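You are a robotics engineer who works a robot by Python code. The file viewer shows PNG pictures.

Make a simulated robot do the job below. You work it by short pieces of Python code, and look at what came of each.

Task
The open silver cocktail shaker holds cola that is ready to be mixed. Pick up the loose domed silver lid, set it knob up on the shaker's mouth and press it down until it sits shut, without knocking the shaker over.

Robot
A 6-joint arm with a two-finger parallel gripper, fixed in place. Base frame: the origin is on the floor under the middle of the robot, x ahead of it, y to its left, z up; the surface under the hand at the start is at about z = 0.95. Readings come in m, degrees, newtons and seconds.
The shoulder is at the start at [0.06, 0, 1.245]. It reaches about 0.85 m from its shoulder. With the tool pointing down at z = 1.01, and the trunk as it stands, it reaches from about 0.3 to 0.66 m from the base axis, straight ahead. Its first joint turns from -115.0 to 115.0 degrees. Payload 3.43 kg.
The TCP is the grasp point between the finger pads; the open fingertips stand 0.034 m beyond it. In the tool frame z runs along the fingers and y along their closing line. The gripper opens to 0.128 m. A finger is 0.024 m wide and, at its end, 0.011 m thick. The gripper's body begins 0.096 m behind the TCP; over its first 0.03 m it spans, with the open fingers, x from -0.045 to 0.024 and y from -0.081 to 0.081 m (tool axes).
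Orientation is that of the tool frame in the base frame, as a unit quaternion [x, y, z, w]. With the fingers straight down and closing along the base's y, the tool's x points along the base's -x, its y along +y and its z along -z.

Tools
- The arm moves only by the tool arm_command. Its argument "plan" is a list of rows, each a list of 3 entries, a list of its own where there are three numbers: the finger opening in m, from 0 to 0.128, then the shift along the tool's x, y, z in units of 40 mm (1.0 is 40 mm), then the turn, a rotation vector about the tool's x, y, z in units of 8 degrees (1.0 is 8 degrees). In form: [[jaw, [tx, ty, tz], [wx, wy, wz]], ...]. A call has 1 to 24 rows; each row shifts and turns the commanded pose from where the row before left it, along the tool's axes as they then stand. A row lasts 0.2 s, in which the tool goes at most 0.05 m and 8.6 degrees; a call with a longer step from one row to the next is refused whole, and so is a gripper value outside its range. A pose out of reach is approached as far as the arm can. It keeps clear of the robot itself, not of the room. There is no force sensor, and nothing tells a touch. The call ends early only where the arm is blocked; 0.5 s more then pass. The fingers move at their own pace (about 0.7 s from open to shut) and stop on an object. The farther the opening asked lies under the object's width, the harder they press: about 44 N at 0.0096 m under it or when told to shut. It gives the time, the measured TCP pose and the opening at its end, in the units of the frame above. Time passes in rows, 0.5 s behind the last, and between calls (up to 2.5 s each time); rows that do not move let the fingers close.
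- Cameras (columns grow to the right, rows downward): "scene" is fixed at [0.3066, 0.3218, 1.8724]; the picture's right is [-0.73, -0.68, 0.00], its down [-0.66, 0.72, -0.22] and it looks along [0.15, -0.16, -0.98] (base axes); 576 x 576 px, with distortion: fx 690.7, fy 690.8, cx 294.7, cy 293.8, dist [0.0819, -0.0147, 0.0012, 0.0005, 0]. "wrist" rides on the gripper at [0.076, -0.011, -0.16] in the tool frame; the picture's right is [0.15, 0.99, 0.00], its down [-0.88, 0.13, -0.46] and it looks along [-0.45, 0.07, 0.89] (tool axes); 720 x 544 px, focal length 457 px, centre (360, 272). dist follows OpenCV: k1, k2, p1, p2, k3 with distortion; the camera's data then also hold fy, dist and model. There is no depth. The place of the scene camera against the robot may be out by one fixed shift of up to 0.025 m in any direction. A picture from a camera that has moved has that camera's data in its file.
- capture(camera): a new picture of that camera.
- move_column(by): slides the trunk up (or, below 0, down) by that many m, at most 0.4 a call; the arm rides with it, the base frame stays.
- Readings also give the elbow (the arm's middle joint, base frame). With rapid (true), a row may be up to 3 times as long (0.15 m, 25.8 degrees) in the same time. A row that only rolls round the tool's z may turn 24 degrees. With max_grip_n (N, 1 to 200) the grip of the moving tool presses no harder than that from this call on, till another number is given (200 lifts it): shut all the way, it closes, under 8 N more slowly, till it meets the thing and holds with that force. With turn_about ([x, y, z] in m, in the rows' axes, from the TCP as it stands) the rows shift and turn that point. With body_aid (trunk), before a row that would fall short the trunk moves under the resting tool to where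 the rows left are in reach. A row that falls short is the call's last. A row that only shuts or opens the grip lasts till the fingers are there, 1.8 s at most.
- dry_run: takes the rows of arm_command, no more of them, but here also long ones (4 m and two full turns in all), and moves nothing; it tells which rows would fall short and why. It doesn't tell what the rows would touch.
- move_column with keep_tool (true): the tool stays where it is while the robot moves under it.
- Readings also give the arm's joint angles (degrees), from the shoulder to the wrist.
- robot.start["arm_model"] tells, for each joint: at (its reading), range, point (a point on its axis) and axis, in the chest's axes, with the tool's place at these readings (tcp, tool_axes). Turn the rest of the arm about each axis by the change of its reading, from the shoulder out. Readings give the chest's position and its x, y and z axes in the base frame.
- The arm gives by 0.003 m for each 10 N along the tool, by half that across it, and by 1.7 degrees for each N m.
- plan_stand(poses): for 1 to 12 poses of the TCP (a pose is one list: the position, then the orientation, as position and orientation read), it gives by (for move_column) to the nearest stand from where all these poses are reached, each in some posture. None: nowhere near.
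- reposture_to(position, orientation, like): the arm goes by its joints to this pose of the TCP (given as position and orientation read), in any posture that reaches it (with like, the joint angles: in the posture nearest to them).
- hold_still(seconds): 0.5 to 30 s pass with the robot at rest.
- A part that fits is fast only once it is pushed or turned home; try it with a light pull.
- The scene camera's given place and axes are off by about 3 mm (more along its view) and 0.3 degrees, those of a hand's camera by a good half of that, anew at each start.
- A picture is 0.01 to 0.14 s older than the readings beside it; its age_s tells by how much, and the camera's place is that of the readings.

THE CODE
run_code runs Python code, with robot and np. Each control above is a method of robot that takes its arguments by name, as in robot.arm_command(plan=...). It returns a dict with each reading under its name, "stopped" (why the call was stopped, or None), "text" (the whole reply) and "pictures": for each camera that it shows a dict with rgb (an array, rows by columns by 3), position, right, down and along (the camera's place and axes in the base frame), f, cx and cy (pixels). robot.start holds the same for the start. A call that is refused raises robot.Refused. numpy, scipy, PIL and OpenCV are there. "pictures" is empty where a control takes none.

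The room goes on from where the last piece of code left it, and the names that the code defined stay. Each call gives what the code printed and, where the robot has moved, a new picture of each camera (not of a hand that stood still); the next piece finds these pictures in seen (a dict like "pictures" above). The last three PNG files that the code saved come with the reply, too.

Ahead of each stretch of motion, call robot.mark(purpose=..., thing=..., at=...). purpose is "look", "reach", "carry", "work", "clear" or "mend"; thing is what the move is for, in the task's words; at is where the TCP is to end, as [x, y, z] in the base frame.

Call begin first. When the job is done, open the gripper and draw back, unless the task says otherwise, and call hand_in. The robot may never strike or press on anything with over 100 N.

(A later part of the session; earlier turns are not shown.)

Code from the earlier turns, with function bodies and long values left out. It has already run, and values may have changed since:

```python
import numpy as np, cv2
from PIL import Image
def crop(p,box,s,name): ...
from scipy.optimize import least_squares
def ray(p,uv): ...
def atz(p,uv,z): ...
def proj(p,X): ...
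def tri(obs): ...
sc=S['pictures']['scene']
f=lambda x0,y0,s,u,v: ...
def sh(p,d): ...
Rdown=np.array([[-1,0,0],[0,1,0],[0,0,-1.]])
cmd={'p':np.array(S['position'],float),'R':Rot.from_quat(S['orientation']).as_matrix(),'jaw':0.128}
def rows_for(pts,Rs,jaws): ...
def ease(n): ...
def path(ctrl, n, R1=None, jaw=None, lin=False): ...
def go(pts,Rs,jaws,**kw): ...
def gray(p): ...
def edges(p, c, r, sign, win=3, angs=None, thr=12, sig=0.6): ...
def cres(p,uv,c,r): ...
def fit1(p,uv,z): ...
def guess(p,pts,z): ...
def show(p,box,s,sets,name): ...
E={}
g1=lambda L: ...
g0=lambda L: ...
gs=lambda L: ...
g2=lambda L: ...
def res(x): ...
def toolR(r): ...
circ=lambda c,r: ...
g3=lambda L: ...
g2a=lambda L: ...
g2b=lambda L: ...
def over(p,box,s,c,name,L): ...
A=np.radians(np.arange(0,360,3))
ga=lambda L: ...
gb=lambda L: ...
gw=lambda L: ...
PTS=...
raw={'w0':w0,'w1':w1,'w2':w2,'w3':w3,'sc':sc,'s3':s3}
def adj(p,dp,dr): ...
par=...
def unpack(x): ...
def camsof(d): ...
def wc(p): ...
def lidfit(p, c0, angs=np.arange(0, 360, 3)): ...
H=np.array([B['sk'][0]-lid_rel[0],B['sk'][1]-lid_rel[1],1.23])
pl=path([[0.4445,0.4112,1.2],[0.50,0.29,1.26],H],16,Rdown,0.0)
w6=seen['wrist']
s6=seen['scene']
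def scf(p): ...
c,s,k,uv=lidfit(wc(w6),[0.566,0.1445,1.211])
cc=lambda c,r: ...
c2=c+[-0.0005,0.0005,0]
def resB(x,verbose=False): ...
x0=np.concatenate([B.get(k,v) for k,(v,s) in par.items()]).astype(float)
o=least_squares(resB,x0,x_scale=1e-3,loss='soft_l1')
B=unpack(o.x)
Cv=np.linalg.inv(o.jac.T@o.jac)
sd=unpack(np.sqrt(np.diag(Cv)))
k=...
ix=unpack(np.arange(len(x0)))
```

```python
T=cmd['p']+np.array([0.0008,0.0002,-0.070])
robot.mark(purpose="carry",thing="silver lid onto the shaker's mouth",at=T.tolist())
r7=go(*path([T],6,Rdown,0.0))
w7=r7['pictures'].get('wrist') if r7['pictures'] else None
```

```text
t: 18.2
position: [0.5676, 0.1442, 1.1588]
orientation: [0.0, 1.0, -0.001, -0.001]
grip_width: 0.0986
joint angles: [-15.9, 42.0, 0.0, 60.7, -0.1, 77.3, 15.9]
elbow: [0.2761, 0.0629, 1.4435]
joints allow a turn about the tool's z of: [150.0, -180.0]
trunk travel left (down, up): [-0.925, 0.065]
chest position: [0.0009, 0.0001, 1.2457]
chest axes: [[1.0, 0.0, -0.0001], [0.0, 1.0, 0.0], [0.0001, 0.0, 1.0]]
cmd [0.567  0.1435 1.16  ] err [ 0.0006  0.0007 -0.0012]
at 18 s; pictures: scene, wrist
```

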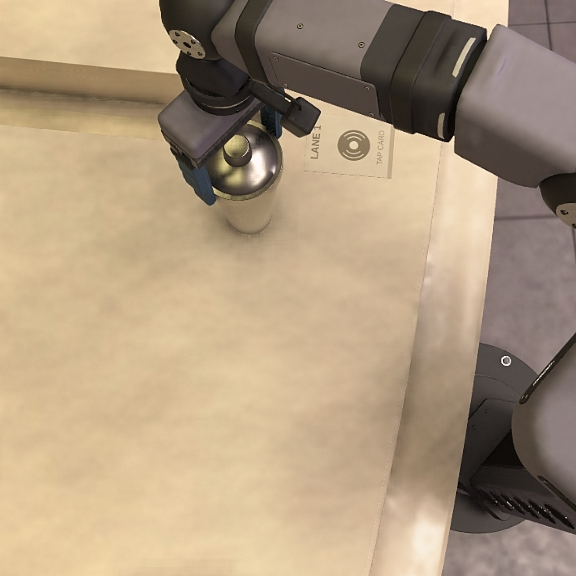

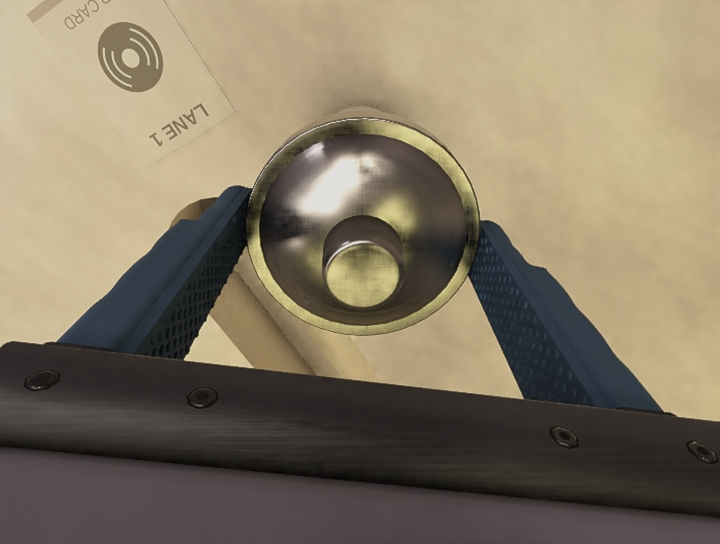

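```python
def locate(w,s,c0,sangs=np.r_[90:300:3]):
    # lid place from wrist (pose tied to the sticker) and scene together
    W=wc(w);Sx=scf(s)
    c,sd_,k,uv=lidfit(W,c0)
    stc=np.r_[B['st'][:2],B['zt'][0]+0.0005]
    us=edges(W,stc,B['st'][2],+1,win=2.5)
    x=fit1(W,us,stc[2])[0];us=edges(W,np.r_[x[:2],stc[2]],B['st'][2],+1,win=1.3)
    ui=edges(Sx,c,B['fl'][1],+1,win=2,angs=sangs,thr=8)
    uk=edges(Sx,c+[0,0,0.013],B['kb'][1],+1,win=2,angs=np.r_[80:200:4],thr=8)
    def rr(x):
        Wp=adj(W,x[3:6],x[6:9]);e=B['eb'][0];out=[]
        for p,u,cc_,r_ in((Wp,uv,x[:3],B['fl'][1]),(Wp,us,stc,B['st'][2]),(Sx,ui,x[:3],B['fl'][1]),(Sx,uk,x[:3]+[0,0,B['kb'][0]-B['fl'][0]],B['kb'][1])):
            if len(u): out+=list((cres(p,u,cc_,r_)+e)/0.25*min(1,np.sqrt(10/len(u))))
        return np.r_[out,x[3:6]/0.0008,x[6:9]/0.0006]
    o=least_squares(rr,np.r_[c,np.zeros(6)],x_scale=1e-3,loss='soft_l1')
    print('wrist only',c.round(4),'rel cam',(c-W['position']).round(4),'tilt',k.round(5),'joint',o.x[:3].round(4),'dcam',o.x[3:6].round(4),'lid - rim',(o.x[:3]-B['sk'][:3]).round(4))
    return o.x[:3]
w7=seen['wrist'];s7=seen['scene']
locate(w6,s6,[0.567,0.144,1.21])
c7=locate(w7,s7,[0.568,0.144,1.14])
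show(s7,(185,100,300,245),6,[(proj(scf(s7),cc(B['sk'][:3],0.0444)),(0,255,0)),(proj(scf(s7),cc(c7,0.0438)),(0,255,255))],'b.png')
```

```text
wrist only [0.5676 0.1442 1.2102] rel cam [ 0.0758  0.0119 -0.1796] tilt [ 7.e-05 -0.e+00] joint [0.567  0.1442 1.2098] dcam [-0.0006  0.0001 -0.0004] lid - rim [-0.0009 -0.0002  0.0935]
wrist only [0.5696 0.1454 1.1393] rel cam [ 0.076   0.0122 -0.1796] tilt [ 5.e-05 -4.e-05] joint [0.5685 0.1452 1.1393] dcam [-0.0011 -0.      0.    ] lid - rim [0.0006 0.0007 0.023 ]
at 18 s; pictures: b.png
```

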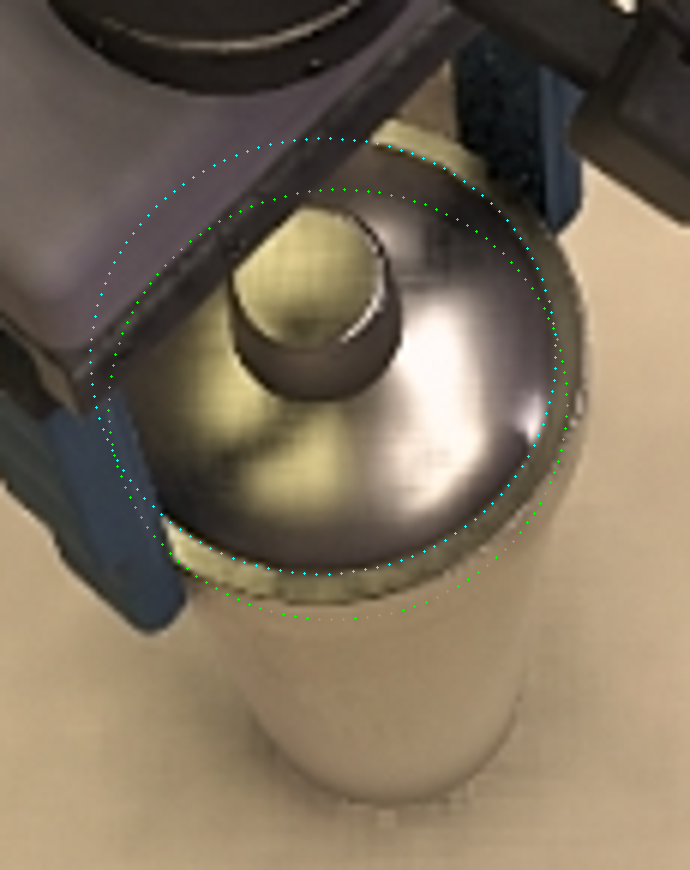

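```python
p0=cmd['p'].copy();T=p0+np.array([-0.0006,-0.0007,-0.019])
robot.mark(purpose="carry",thing="silver lid onto the shaker's mouth",at=T.tolist())
r8=go(*path([p0+[-0.0006,-0.0007,-0.002],p0+[-0.0006,-0.0007,-0.005],T],6,Rdown,0.0))
w8=robot.capture(camera='wrist')['pictures']['wrist'];s8=robot.capture(camera='scene')['pictures']['scene']
print(w8['position'])
c8=locate(w8,s8,[0.568,0.1445,1.121])
```

```text
t: 19.8
position: [0.5663, 0.1427, 1.1408]
orientation: [0.0, 1.0, -0.001, -0.001]
grip_width: 0.0986
joint angles: [-15.9, 42.2, 0.0, 63.9, -0.1, 74.0, 15.9]
elbow: [0.2757, 0.0612, 1.4423]
joints allow a turn about the tool's z of: [150.0, -180.0]
trunk travel left (down, up): [-0.925, 0.065]
chest position: [0.0008, 0.0001, 1.2457]
chest axes: [[1.0, 0.0, 0.0], [0.0, 1.0, 0.0], [0.0, 0.0, 1.0]]
cmd [0.5664 0.1428 1.141 ] err [-0.0001 -0.0001 -0.0002]
[0.4905 0.1322 1.3008]
wrist only [0.5664 0.1438 1.1212] rel cam [ 0.0758  0.0117 -0.1796] tilt [9.e-05 3.e-05] joint [0.5666 0.1445 1.1211] dcam [ 0.0003  0.0007 -0.0002] lid - rim [-0.0012  0.0001  0.0048]
at 20 s; pictures: scene, wrist
```

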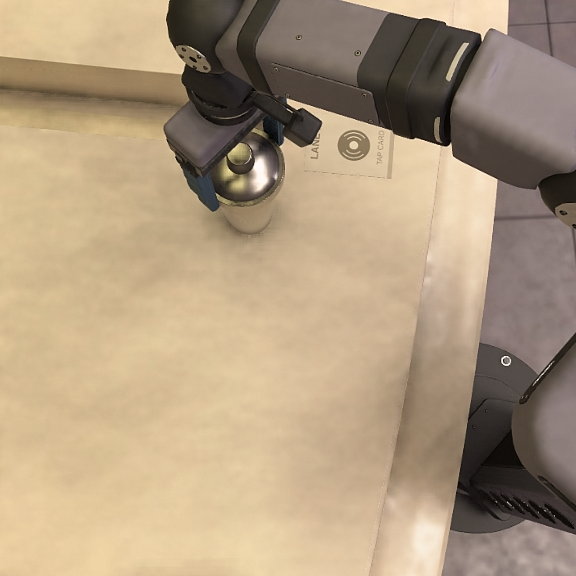

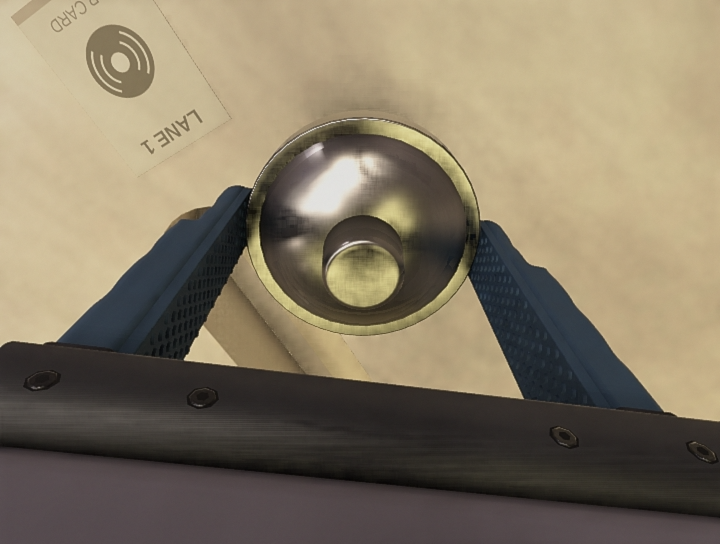

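```python
T=cmd['p']+np.array([0.0007,0,-0.012])
robot.mark(purpose="work",thing="press the silver lid down on the shaker",at=T.tolist())
r9=go(*path([T],5,Rdown,0.0))
w9=robot.capture(camera='wrist')['pictures']['wrist'];s9=robot.capture(camera='scene')['pictures']['scene']
print(w9['position'])
c9=locate(w9,s9,[0.5675,0.1445,1.119])
```

```text
t: 21.1
position: [0.5656, 0.1422, 1.1365]
orientation: [0.0, 1.0, -0.001, 0.002]
grip_width: 0.0986
joint angles: [-15.8, 42.7, 0.0, 63.8, -0.1, 73.4, 15.8]
elbow: [0.2775, 0.0605, 1.4414]
joints allow a turn about the tool's z of: [150.0, -180.0]
trunk travel left (down, up): [-0.925, 0.065]
chest position: [-0.0017, -0.0007, 1.245]
chest axes: [[1.0, 0.0, 0.0014], [0.0, 1.0, 0.0004], [-0.0014, -0.0004, 1.0]]
cmd [0.5671 0.1428 1.129 ] err [-0.0015 -0.0006  0.0075]
[0.491  0.1317 1.2978]
wrist only [0.5678 0.1437 1.1188] rel cam [ 0.0768  0.0121 -0.179 ] tilt [-8.e-05 -5.e-05] joint [0.5674 0.1441 1.1184] dcam [-0.0005  0.0006 -0.0004] lid - rim [-0.0005 -0.0003  0.0021]
at 21 s; pictures: scene, wrist
```

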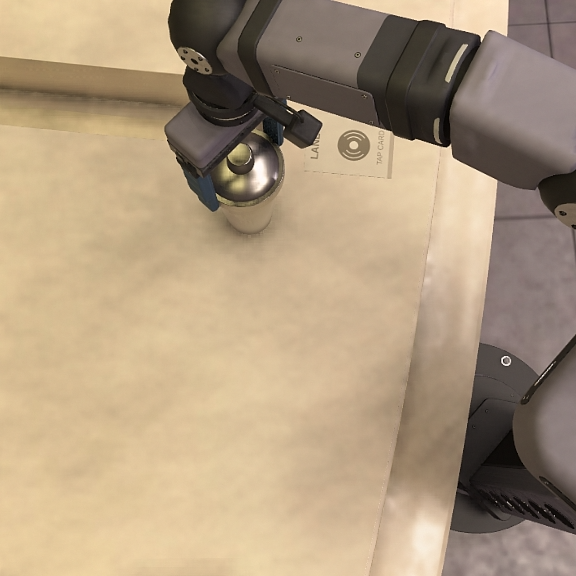

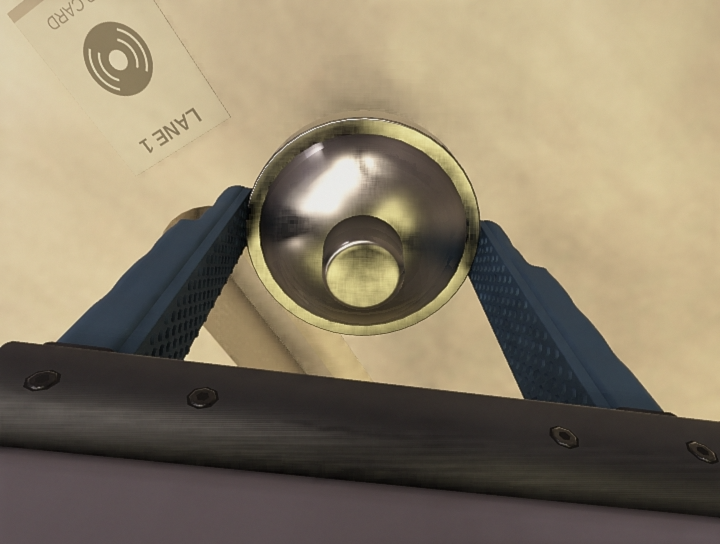

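```python
T=cmd['p']+np.array([0.0003,0,-0.006])
robot.mark(purpose="work",thing="press the silver lid down on the shaker",at=T.tolist())
r10=go(*path([T],3,Rdown,0.0))
w10=robot.capture(camera='wrist')['pictures']['wrist'];s10=robot.capture(camera='scene')['pictures']['scene']
print(w10['position'])
c10=locate(w10,s10,[0.5675,0.1445,1.118])
```

```text
t: 22.2
position: [0.5655, 0.1422, 1.1361]
orientation: [-0.001, 1.0, 0.001, 0.006]
grip_width: 0.0986
joint angles: [-15.8, 42.5, 0.0, 64.3, -0.1, 72.6, 15.7]
elbow: [0.2759, 0.0617, 1.4416]
joints allow a turn about the tool's z of: [150.0, -180.0]
trunk travel left (down, up): [-0.925, 0.065]
chest position: [-0.0026, -0.0004, 1.2457]
chest axes: [[1.0, 0.0, 0.0026], [0.0, 1.0, 0.0007], [-0.0026, -0.0007, 1.0]]
cmd [0.5674 0.1428 1.123 ] err [-0.0019 -0.0006  0.0131]
[0.489  0.1315 1.2968]
wrist only [0.5675 0.1439 1.1189] rel cam [ 0.0784  0.0126 -0.178 ] tilt [-8.e-05 -1.e-05] joint [0.5674 0.1443 1.1186] dcam [-0.0001  0.0004 -0.0003] lid - rim [-0.0005 -0.0002  0.0023]
at 22 s; pictures: scene, wrist
```

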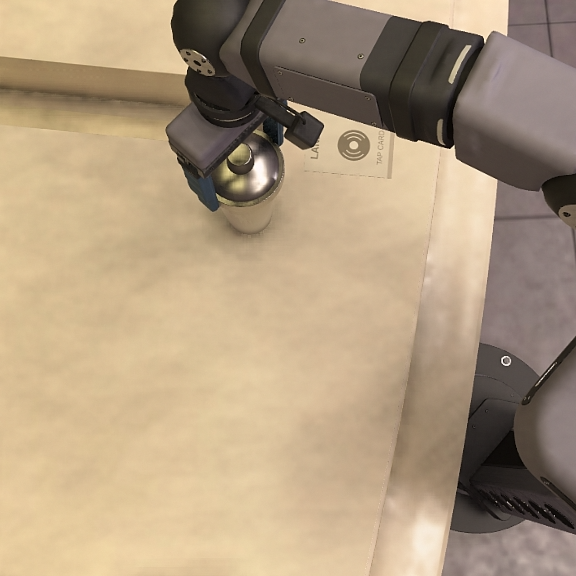

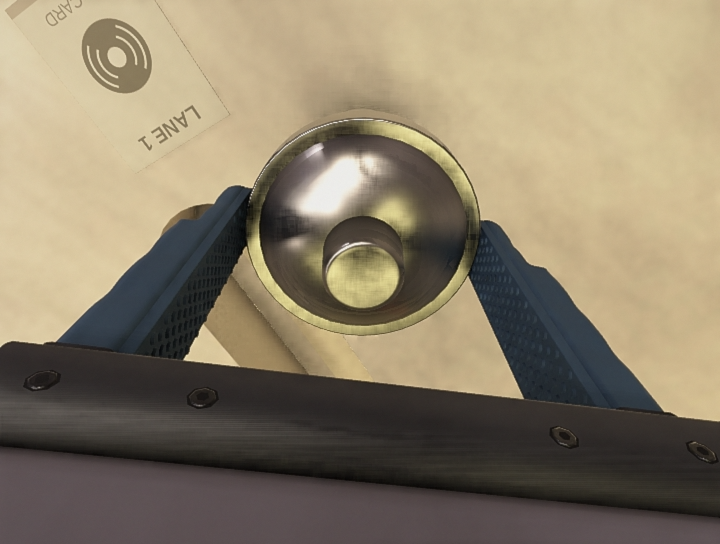

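```python
T=np.array([0.5671,0.1428,1.1445])
robot.mark(purpose="work",thing="light pull on the silver lid to try its hold",at=T.tolist())
r11=go(*path([T],5,Rdown,0.0))
w11=robot.capture(camera='wrist')['pictures']['wrist'];s11=robot.capture(camera='scene')['pictures']['scene']
print(w11['position'])
c11=locate(w11,s11,[0.5675,0.1445,1.123])
def strip(ps,box,s,name):
    ims=[Image.fromarray(p['rgb']).crop(box).resize(((box[2]-box[0])*s,(box[3]-box[1])*s),Image.BICUBIC) for p in ps]
    Image.fromarray(np.concatenate([np.array(i) for i in ims],1)).save(name)
strip([s8,s10,s11],(220,195,280,250),8,'a.png')
for nm,p in(('s0',sc),('s8',s8),('s10',s10),('s11',s11)):
    g=gray(p);print(nm,g[226:241,244:255].mean(1).round(0))
```

```text
t: 23.5
position: [0.5662, 0.1435, 1.1429]
orientation: [-0.001, 1.0, 0.0, -0.001]
grip_width: 0.0986
joint angles: [-15.7, 42.1, 0.0, 63.4, 0.1, 74.5, 15.7]
elbow: [0.2775, 0.0608, 1.4422]
joints allow a turn about the tool's z of: [150.0, -180.0]
trunk travel left (down, up): [-0.925, 0.065]
chest position: [0.0005, 0.0, 1.2452]
chest axes: [[1.0, 0.0, -0.0003], [0.0, 1.0, 0.0], [0.0003, 0.0, 1.0]]
cmd [0.5671 0.1428 1.1445] err [-0.0009  0.0007 -0.0016]
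[0.4915 0.1315 1.3022]
wrist only [0.567  0.1438 1.1228] rel cam [ 0.0755  0.0124 -0.1795] tilt [0.00028 0.0001 ] joint [0.5673 0.1441 1.1232] dcam [0.0003 0.0003 0.0004] lid - rim [-0.0006 -0.0004  0.0069]
s0 [142. 141. 139. 136. 129. 122. 112. 102. 112. 123. 126. 130. 136. 141.
 146.]
s8 [144. 143. 142. 139. 133. 125. 116. 105. 119. 131. 133. 137. 141. 145.
 148.]
s10 [140. 139. 137. 135. 128. 121. 110. 100. 112. 122. 125. 130. 135. 139.
 144.]
s11 [140. 140. 139. 137. 132. 126. 118. 108. 110. 117. 121. 126. 130. 136.
 140.]
at 24 s; pictures: scene, wrist, a.png
```

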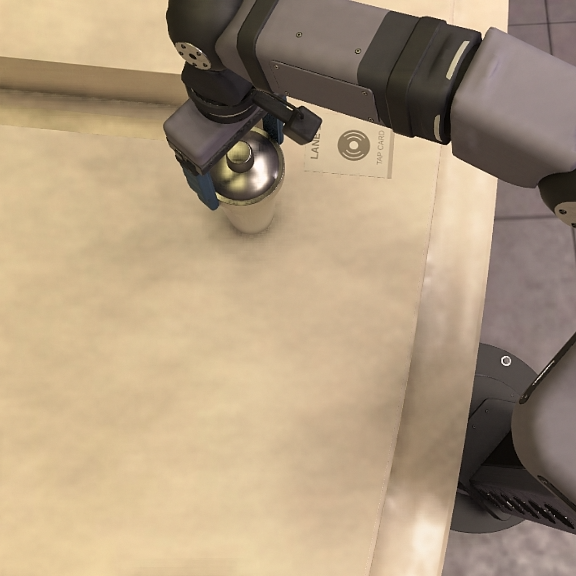

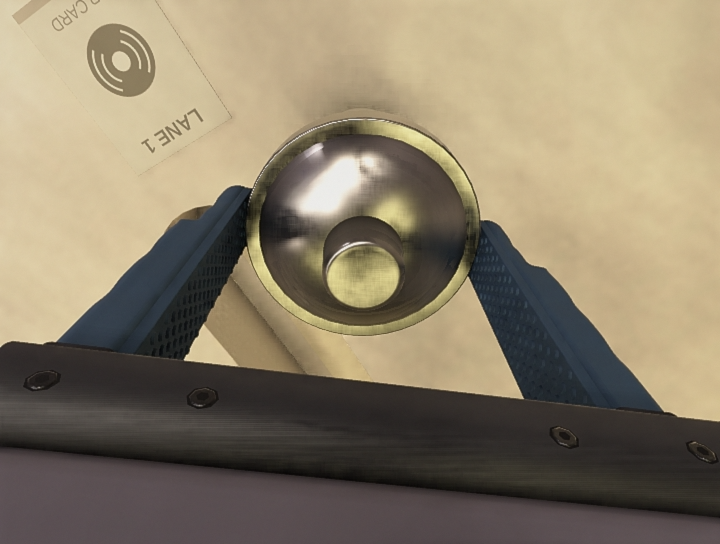

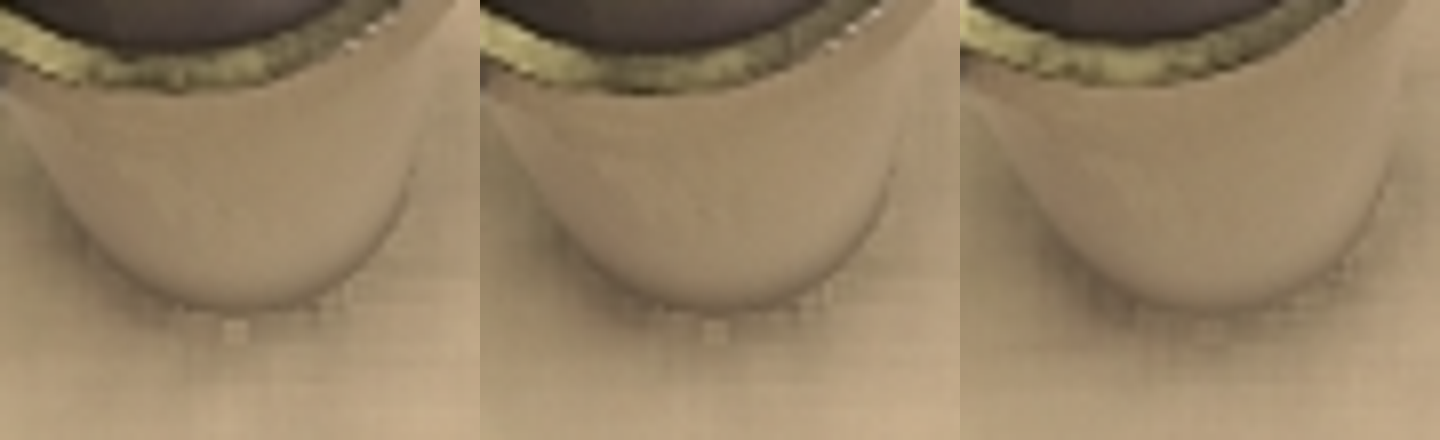

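```python
T=np.array([0.5673,0.1428,1.1365])
robot.mark(purpose="work",thing="seat the shut shaker on the counter",at=T.tolist())
r12=go(*path([T],4,Rdown,0.0))
U=np.array([0.535,0.135,1.27])
robot.mark(purpose="clear",thing="silver lid and shaker",at=U.tolist())
pts,Rs,j=path([[0.5673,0.1428,1.23],U],8,Rdown,0.126)
pts=[cmd['p'].copy()]*2+pts;Rs=[Rdown]*2+Rs;j=[0.126]*2+j
r13=go(pts,Rs,j)
```

```text
t: 24.7
position: [0.5674, 0.1444, 1.1373]
orientation: [0.0, 1.0, 0.001, 0.002]
grip_width: 0.0986
joint angles: [-15.7, 42.3, 0.0, 64.3, 0.1, 73.2, 15.6]
elbow: [0.2784, 0.0613, 1.4384]
joints allow a turn about the tool's z of: [150.0, -180.0]
trunk travel left (down, up): [-0.925, 0.065]
chest position: [-0.0, 0.0, 1.2454]
chest axes: [[1.0, 0.0, 0.0001], [0.0, 1.0, 0.0], [-0.0001, 0.0, 1.0]]
cmd [0.5673 0.1428 1.1365] err [0.0001 0.0016 0.0008]
t: 27.4
position: [0.5332, 0.1361, 1.2695]
orientation: [0.0, 1.0, 0.001, 0.002]
grip_width: 0.1263
joint angles: [-15.9, 32.9, 0.0, 55.2, 0.1, 91.8, 15.8]
elbow: [0.2423, 0.0539, 1.4758]
joints allow a turn about the tool's z of: [150.0, -180.0]
trunk travel left (down, up): [-0.925, 0.065]
chest position: [0.0002, 0.0, 1.2453]
chest axes: [[1.0, 0.0, 0.0], [0.0, 1.0, 0.0], [0.0, 0.0, 1.0]]
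cmd [0.535 0.135 1.27 ] err [-0.0018  0.0011 -0.0005]
at 27 s; pictures: scene, wrist
```

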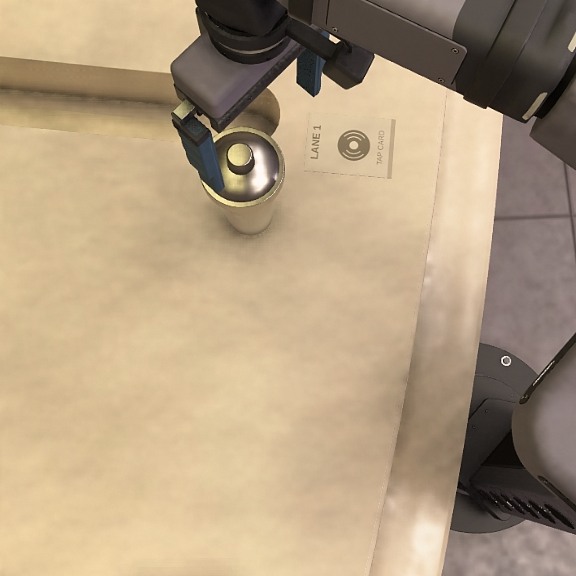

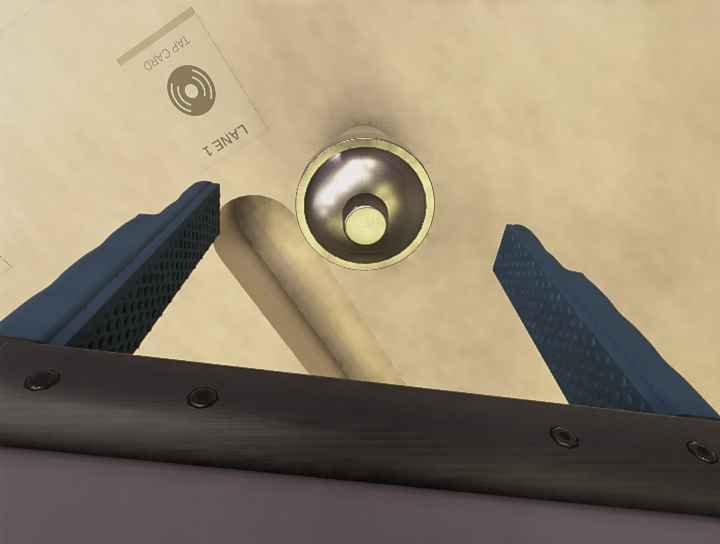

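```python
w13=seen['wrist'];s13=seen['scene']
c13=locate(w13,s13,[0.5665,0.1445,1.1185],sangs=np.r_[130:340:3])
strip([sc,s10,s13],(195,115,295,245),5,'a.png')
```

```text
wrist only [0.568  0.1431 1.118 ] rel cam [ 0.1093  0.0199 -0.312 ] tilt [-7.e-05 -7.e-05] joint [0.5672 0.1442 1.1179] dcam [-0.0007  0.0008 -0.0005] lid - rim [-0.0007 -0.0003  0.0016]
at 27 s; pictures: a.png
```

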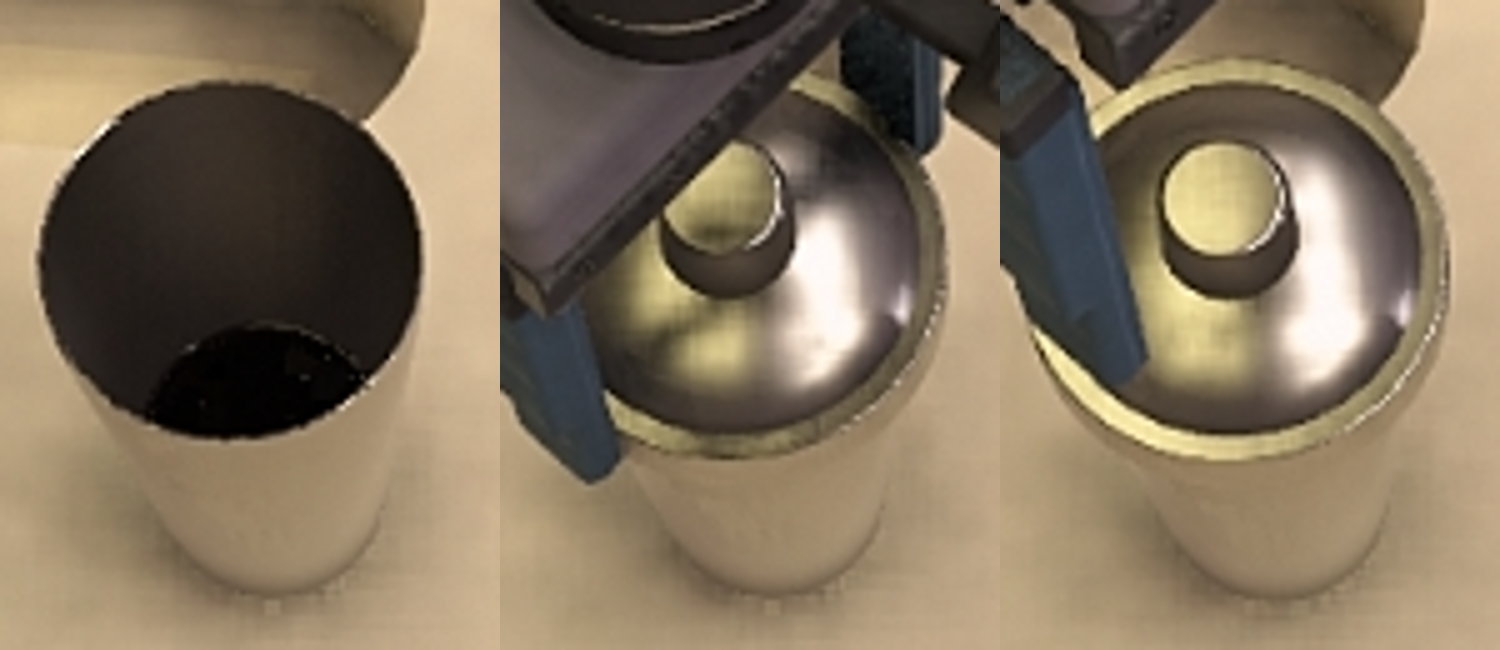

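Request:
hand_in()

```text
Handed in.
```

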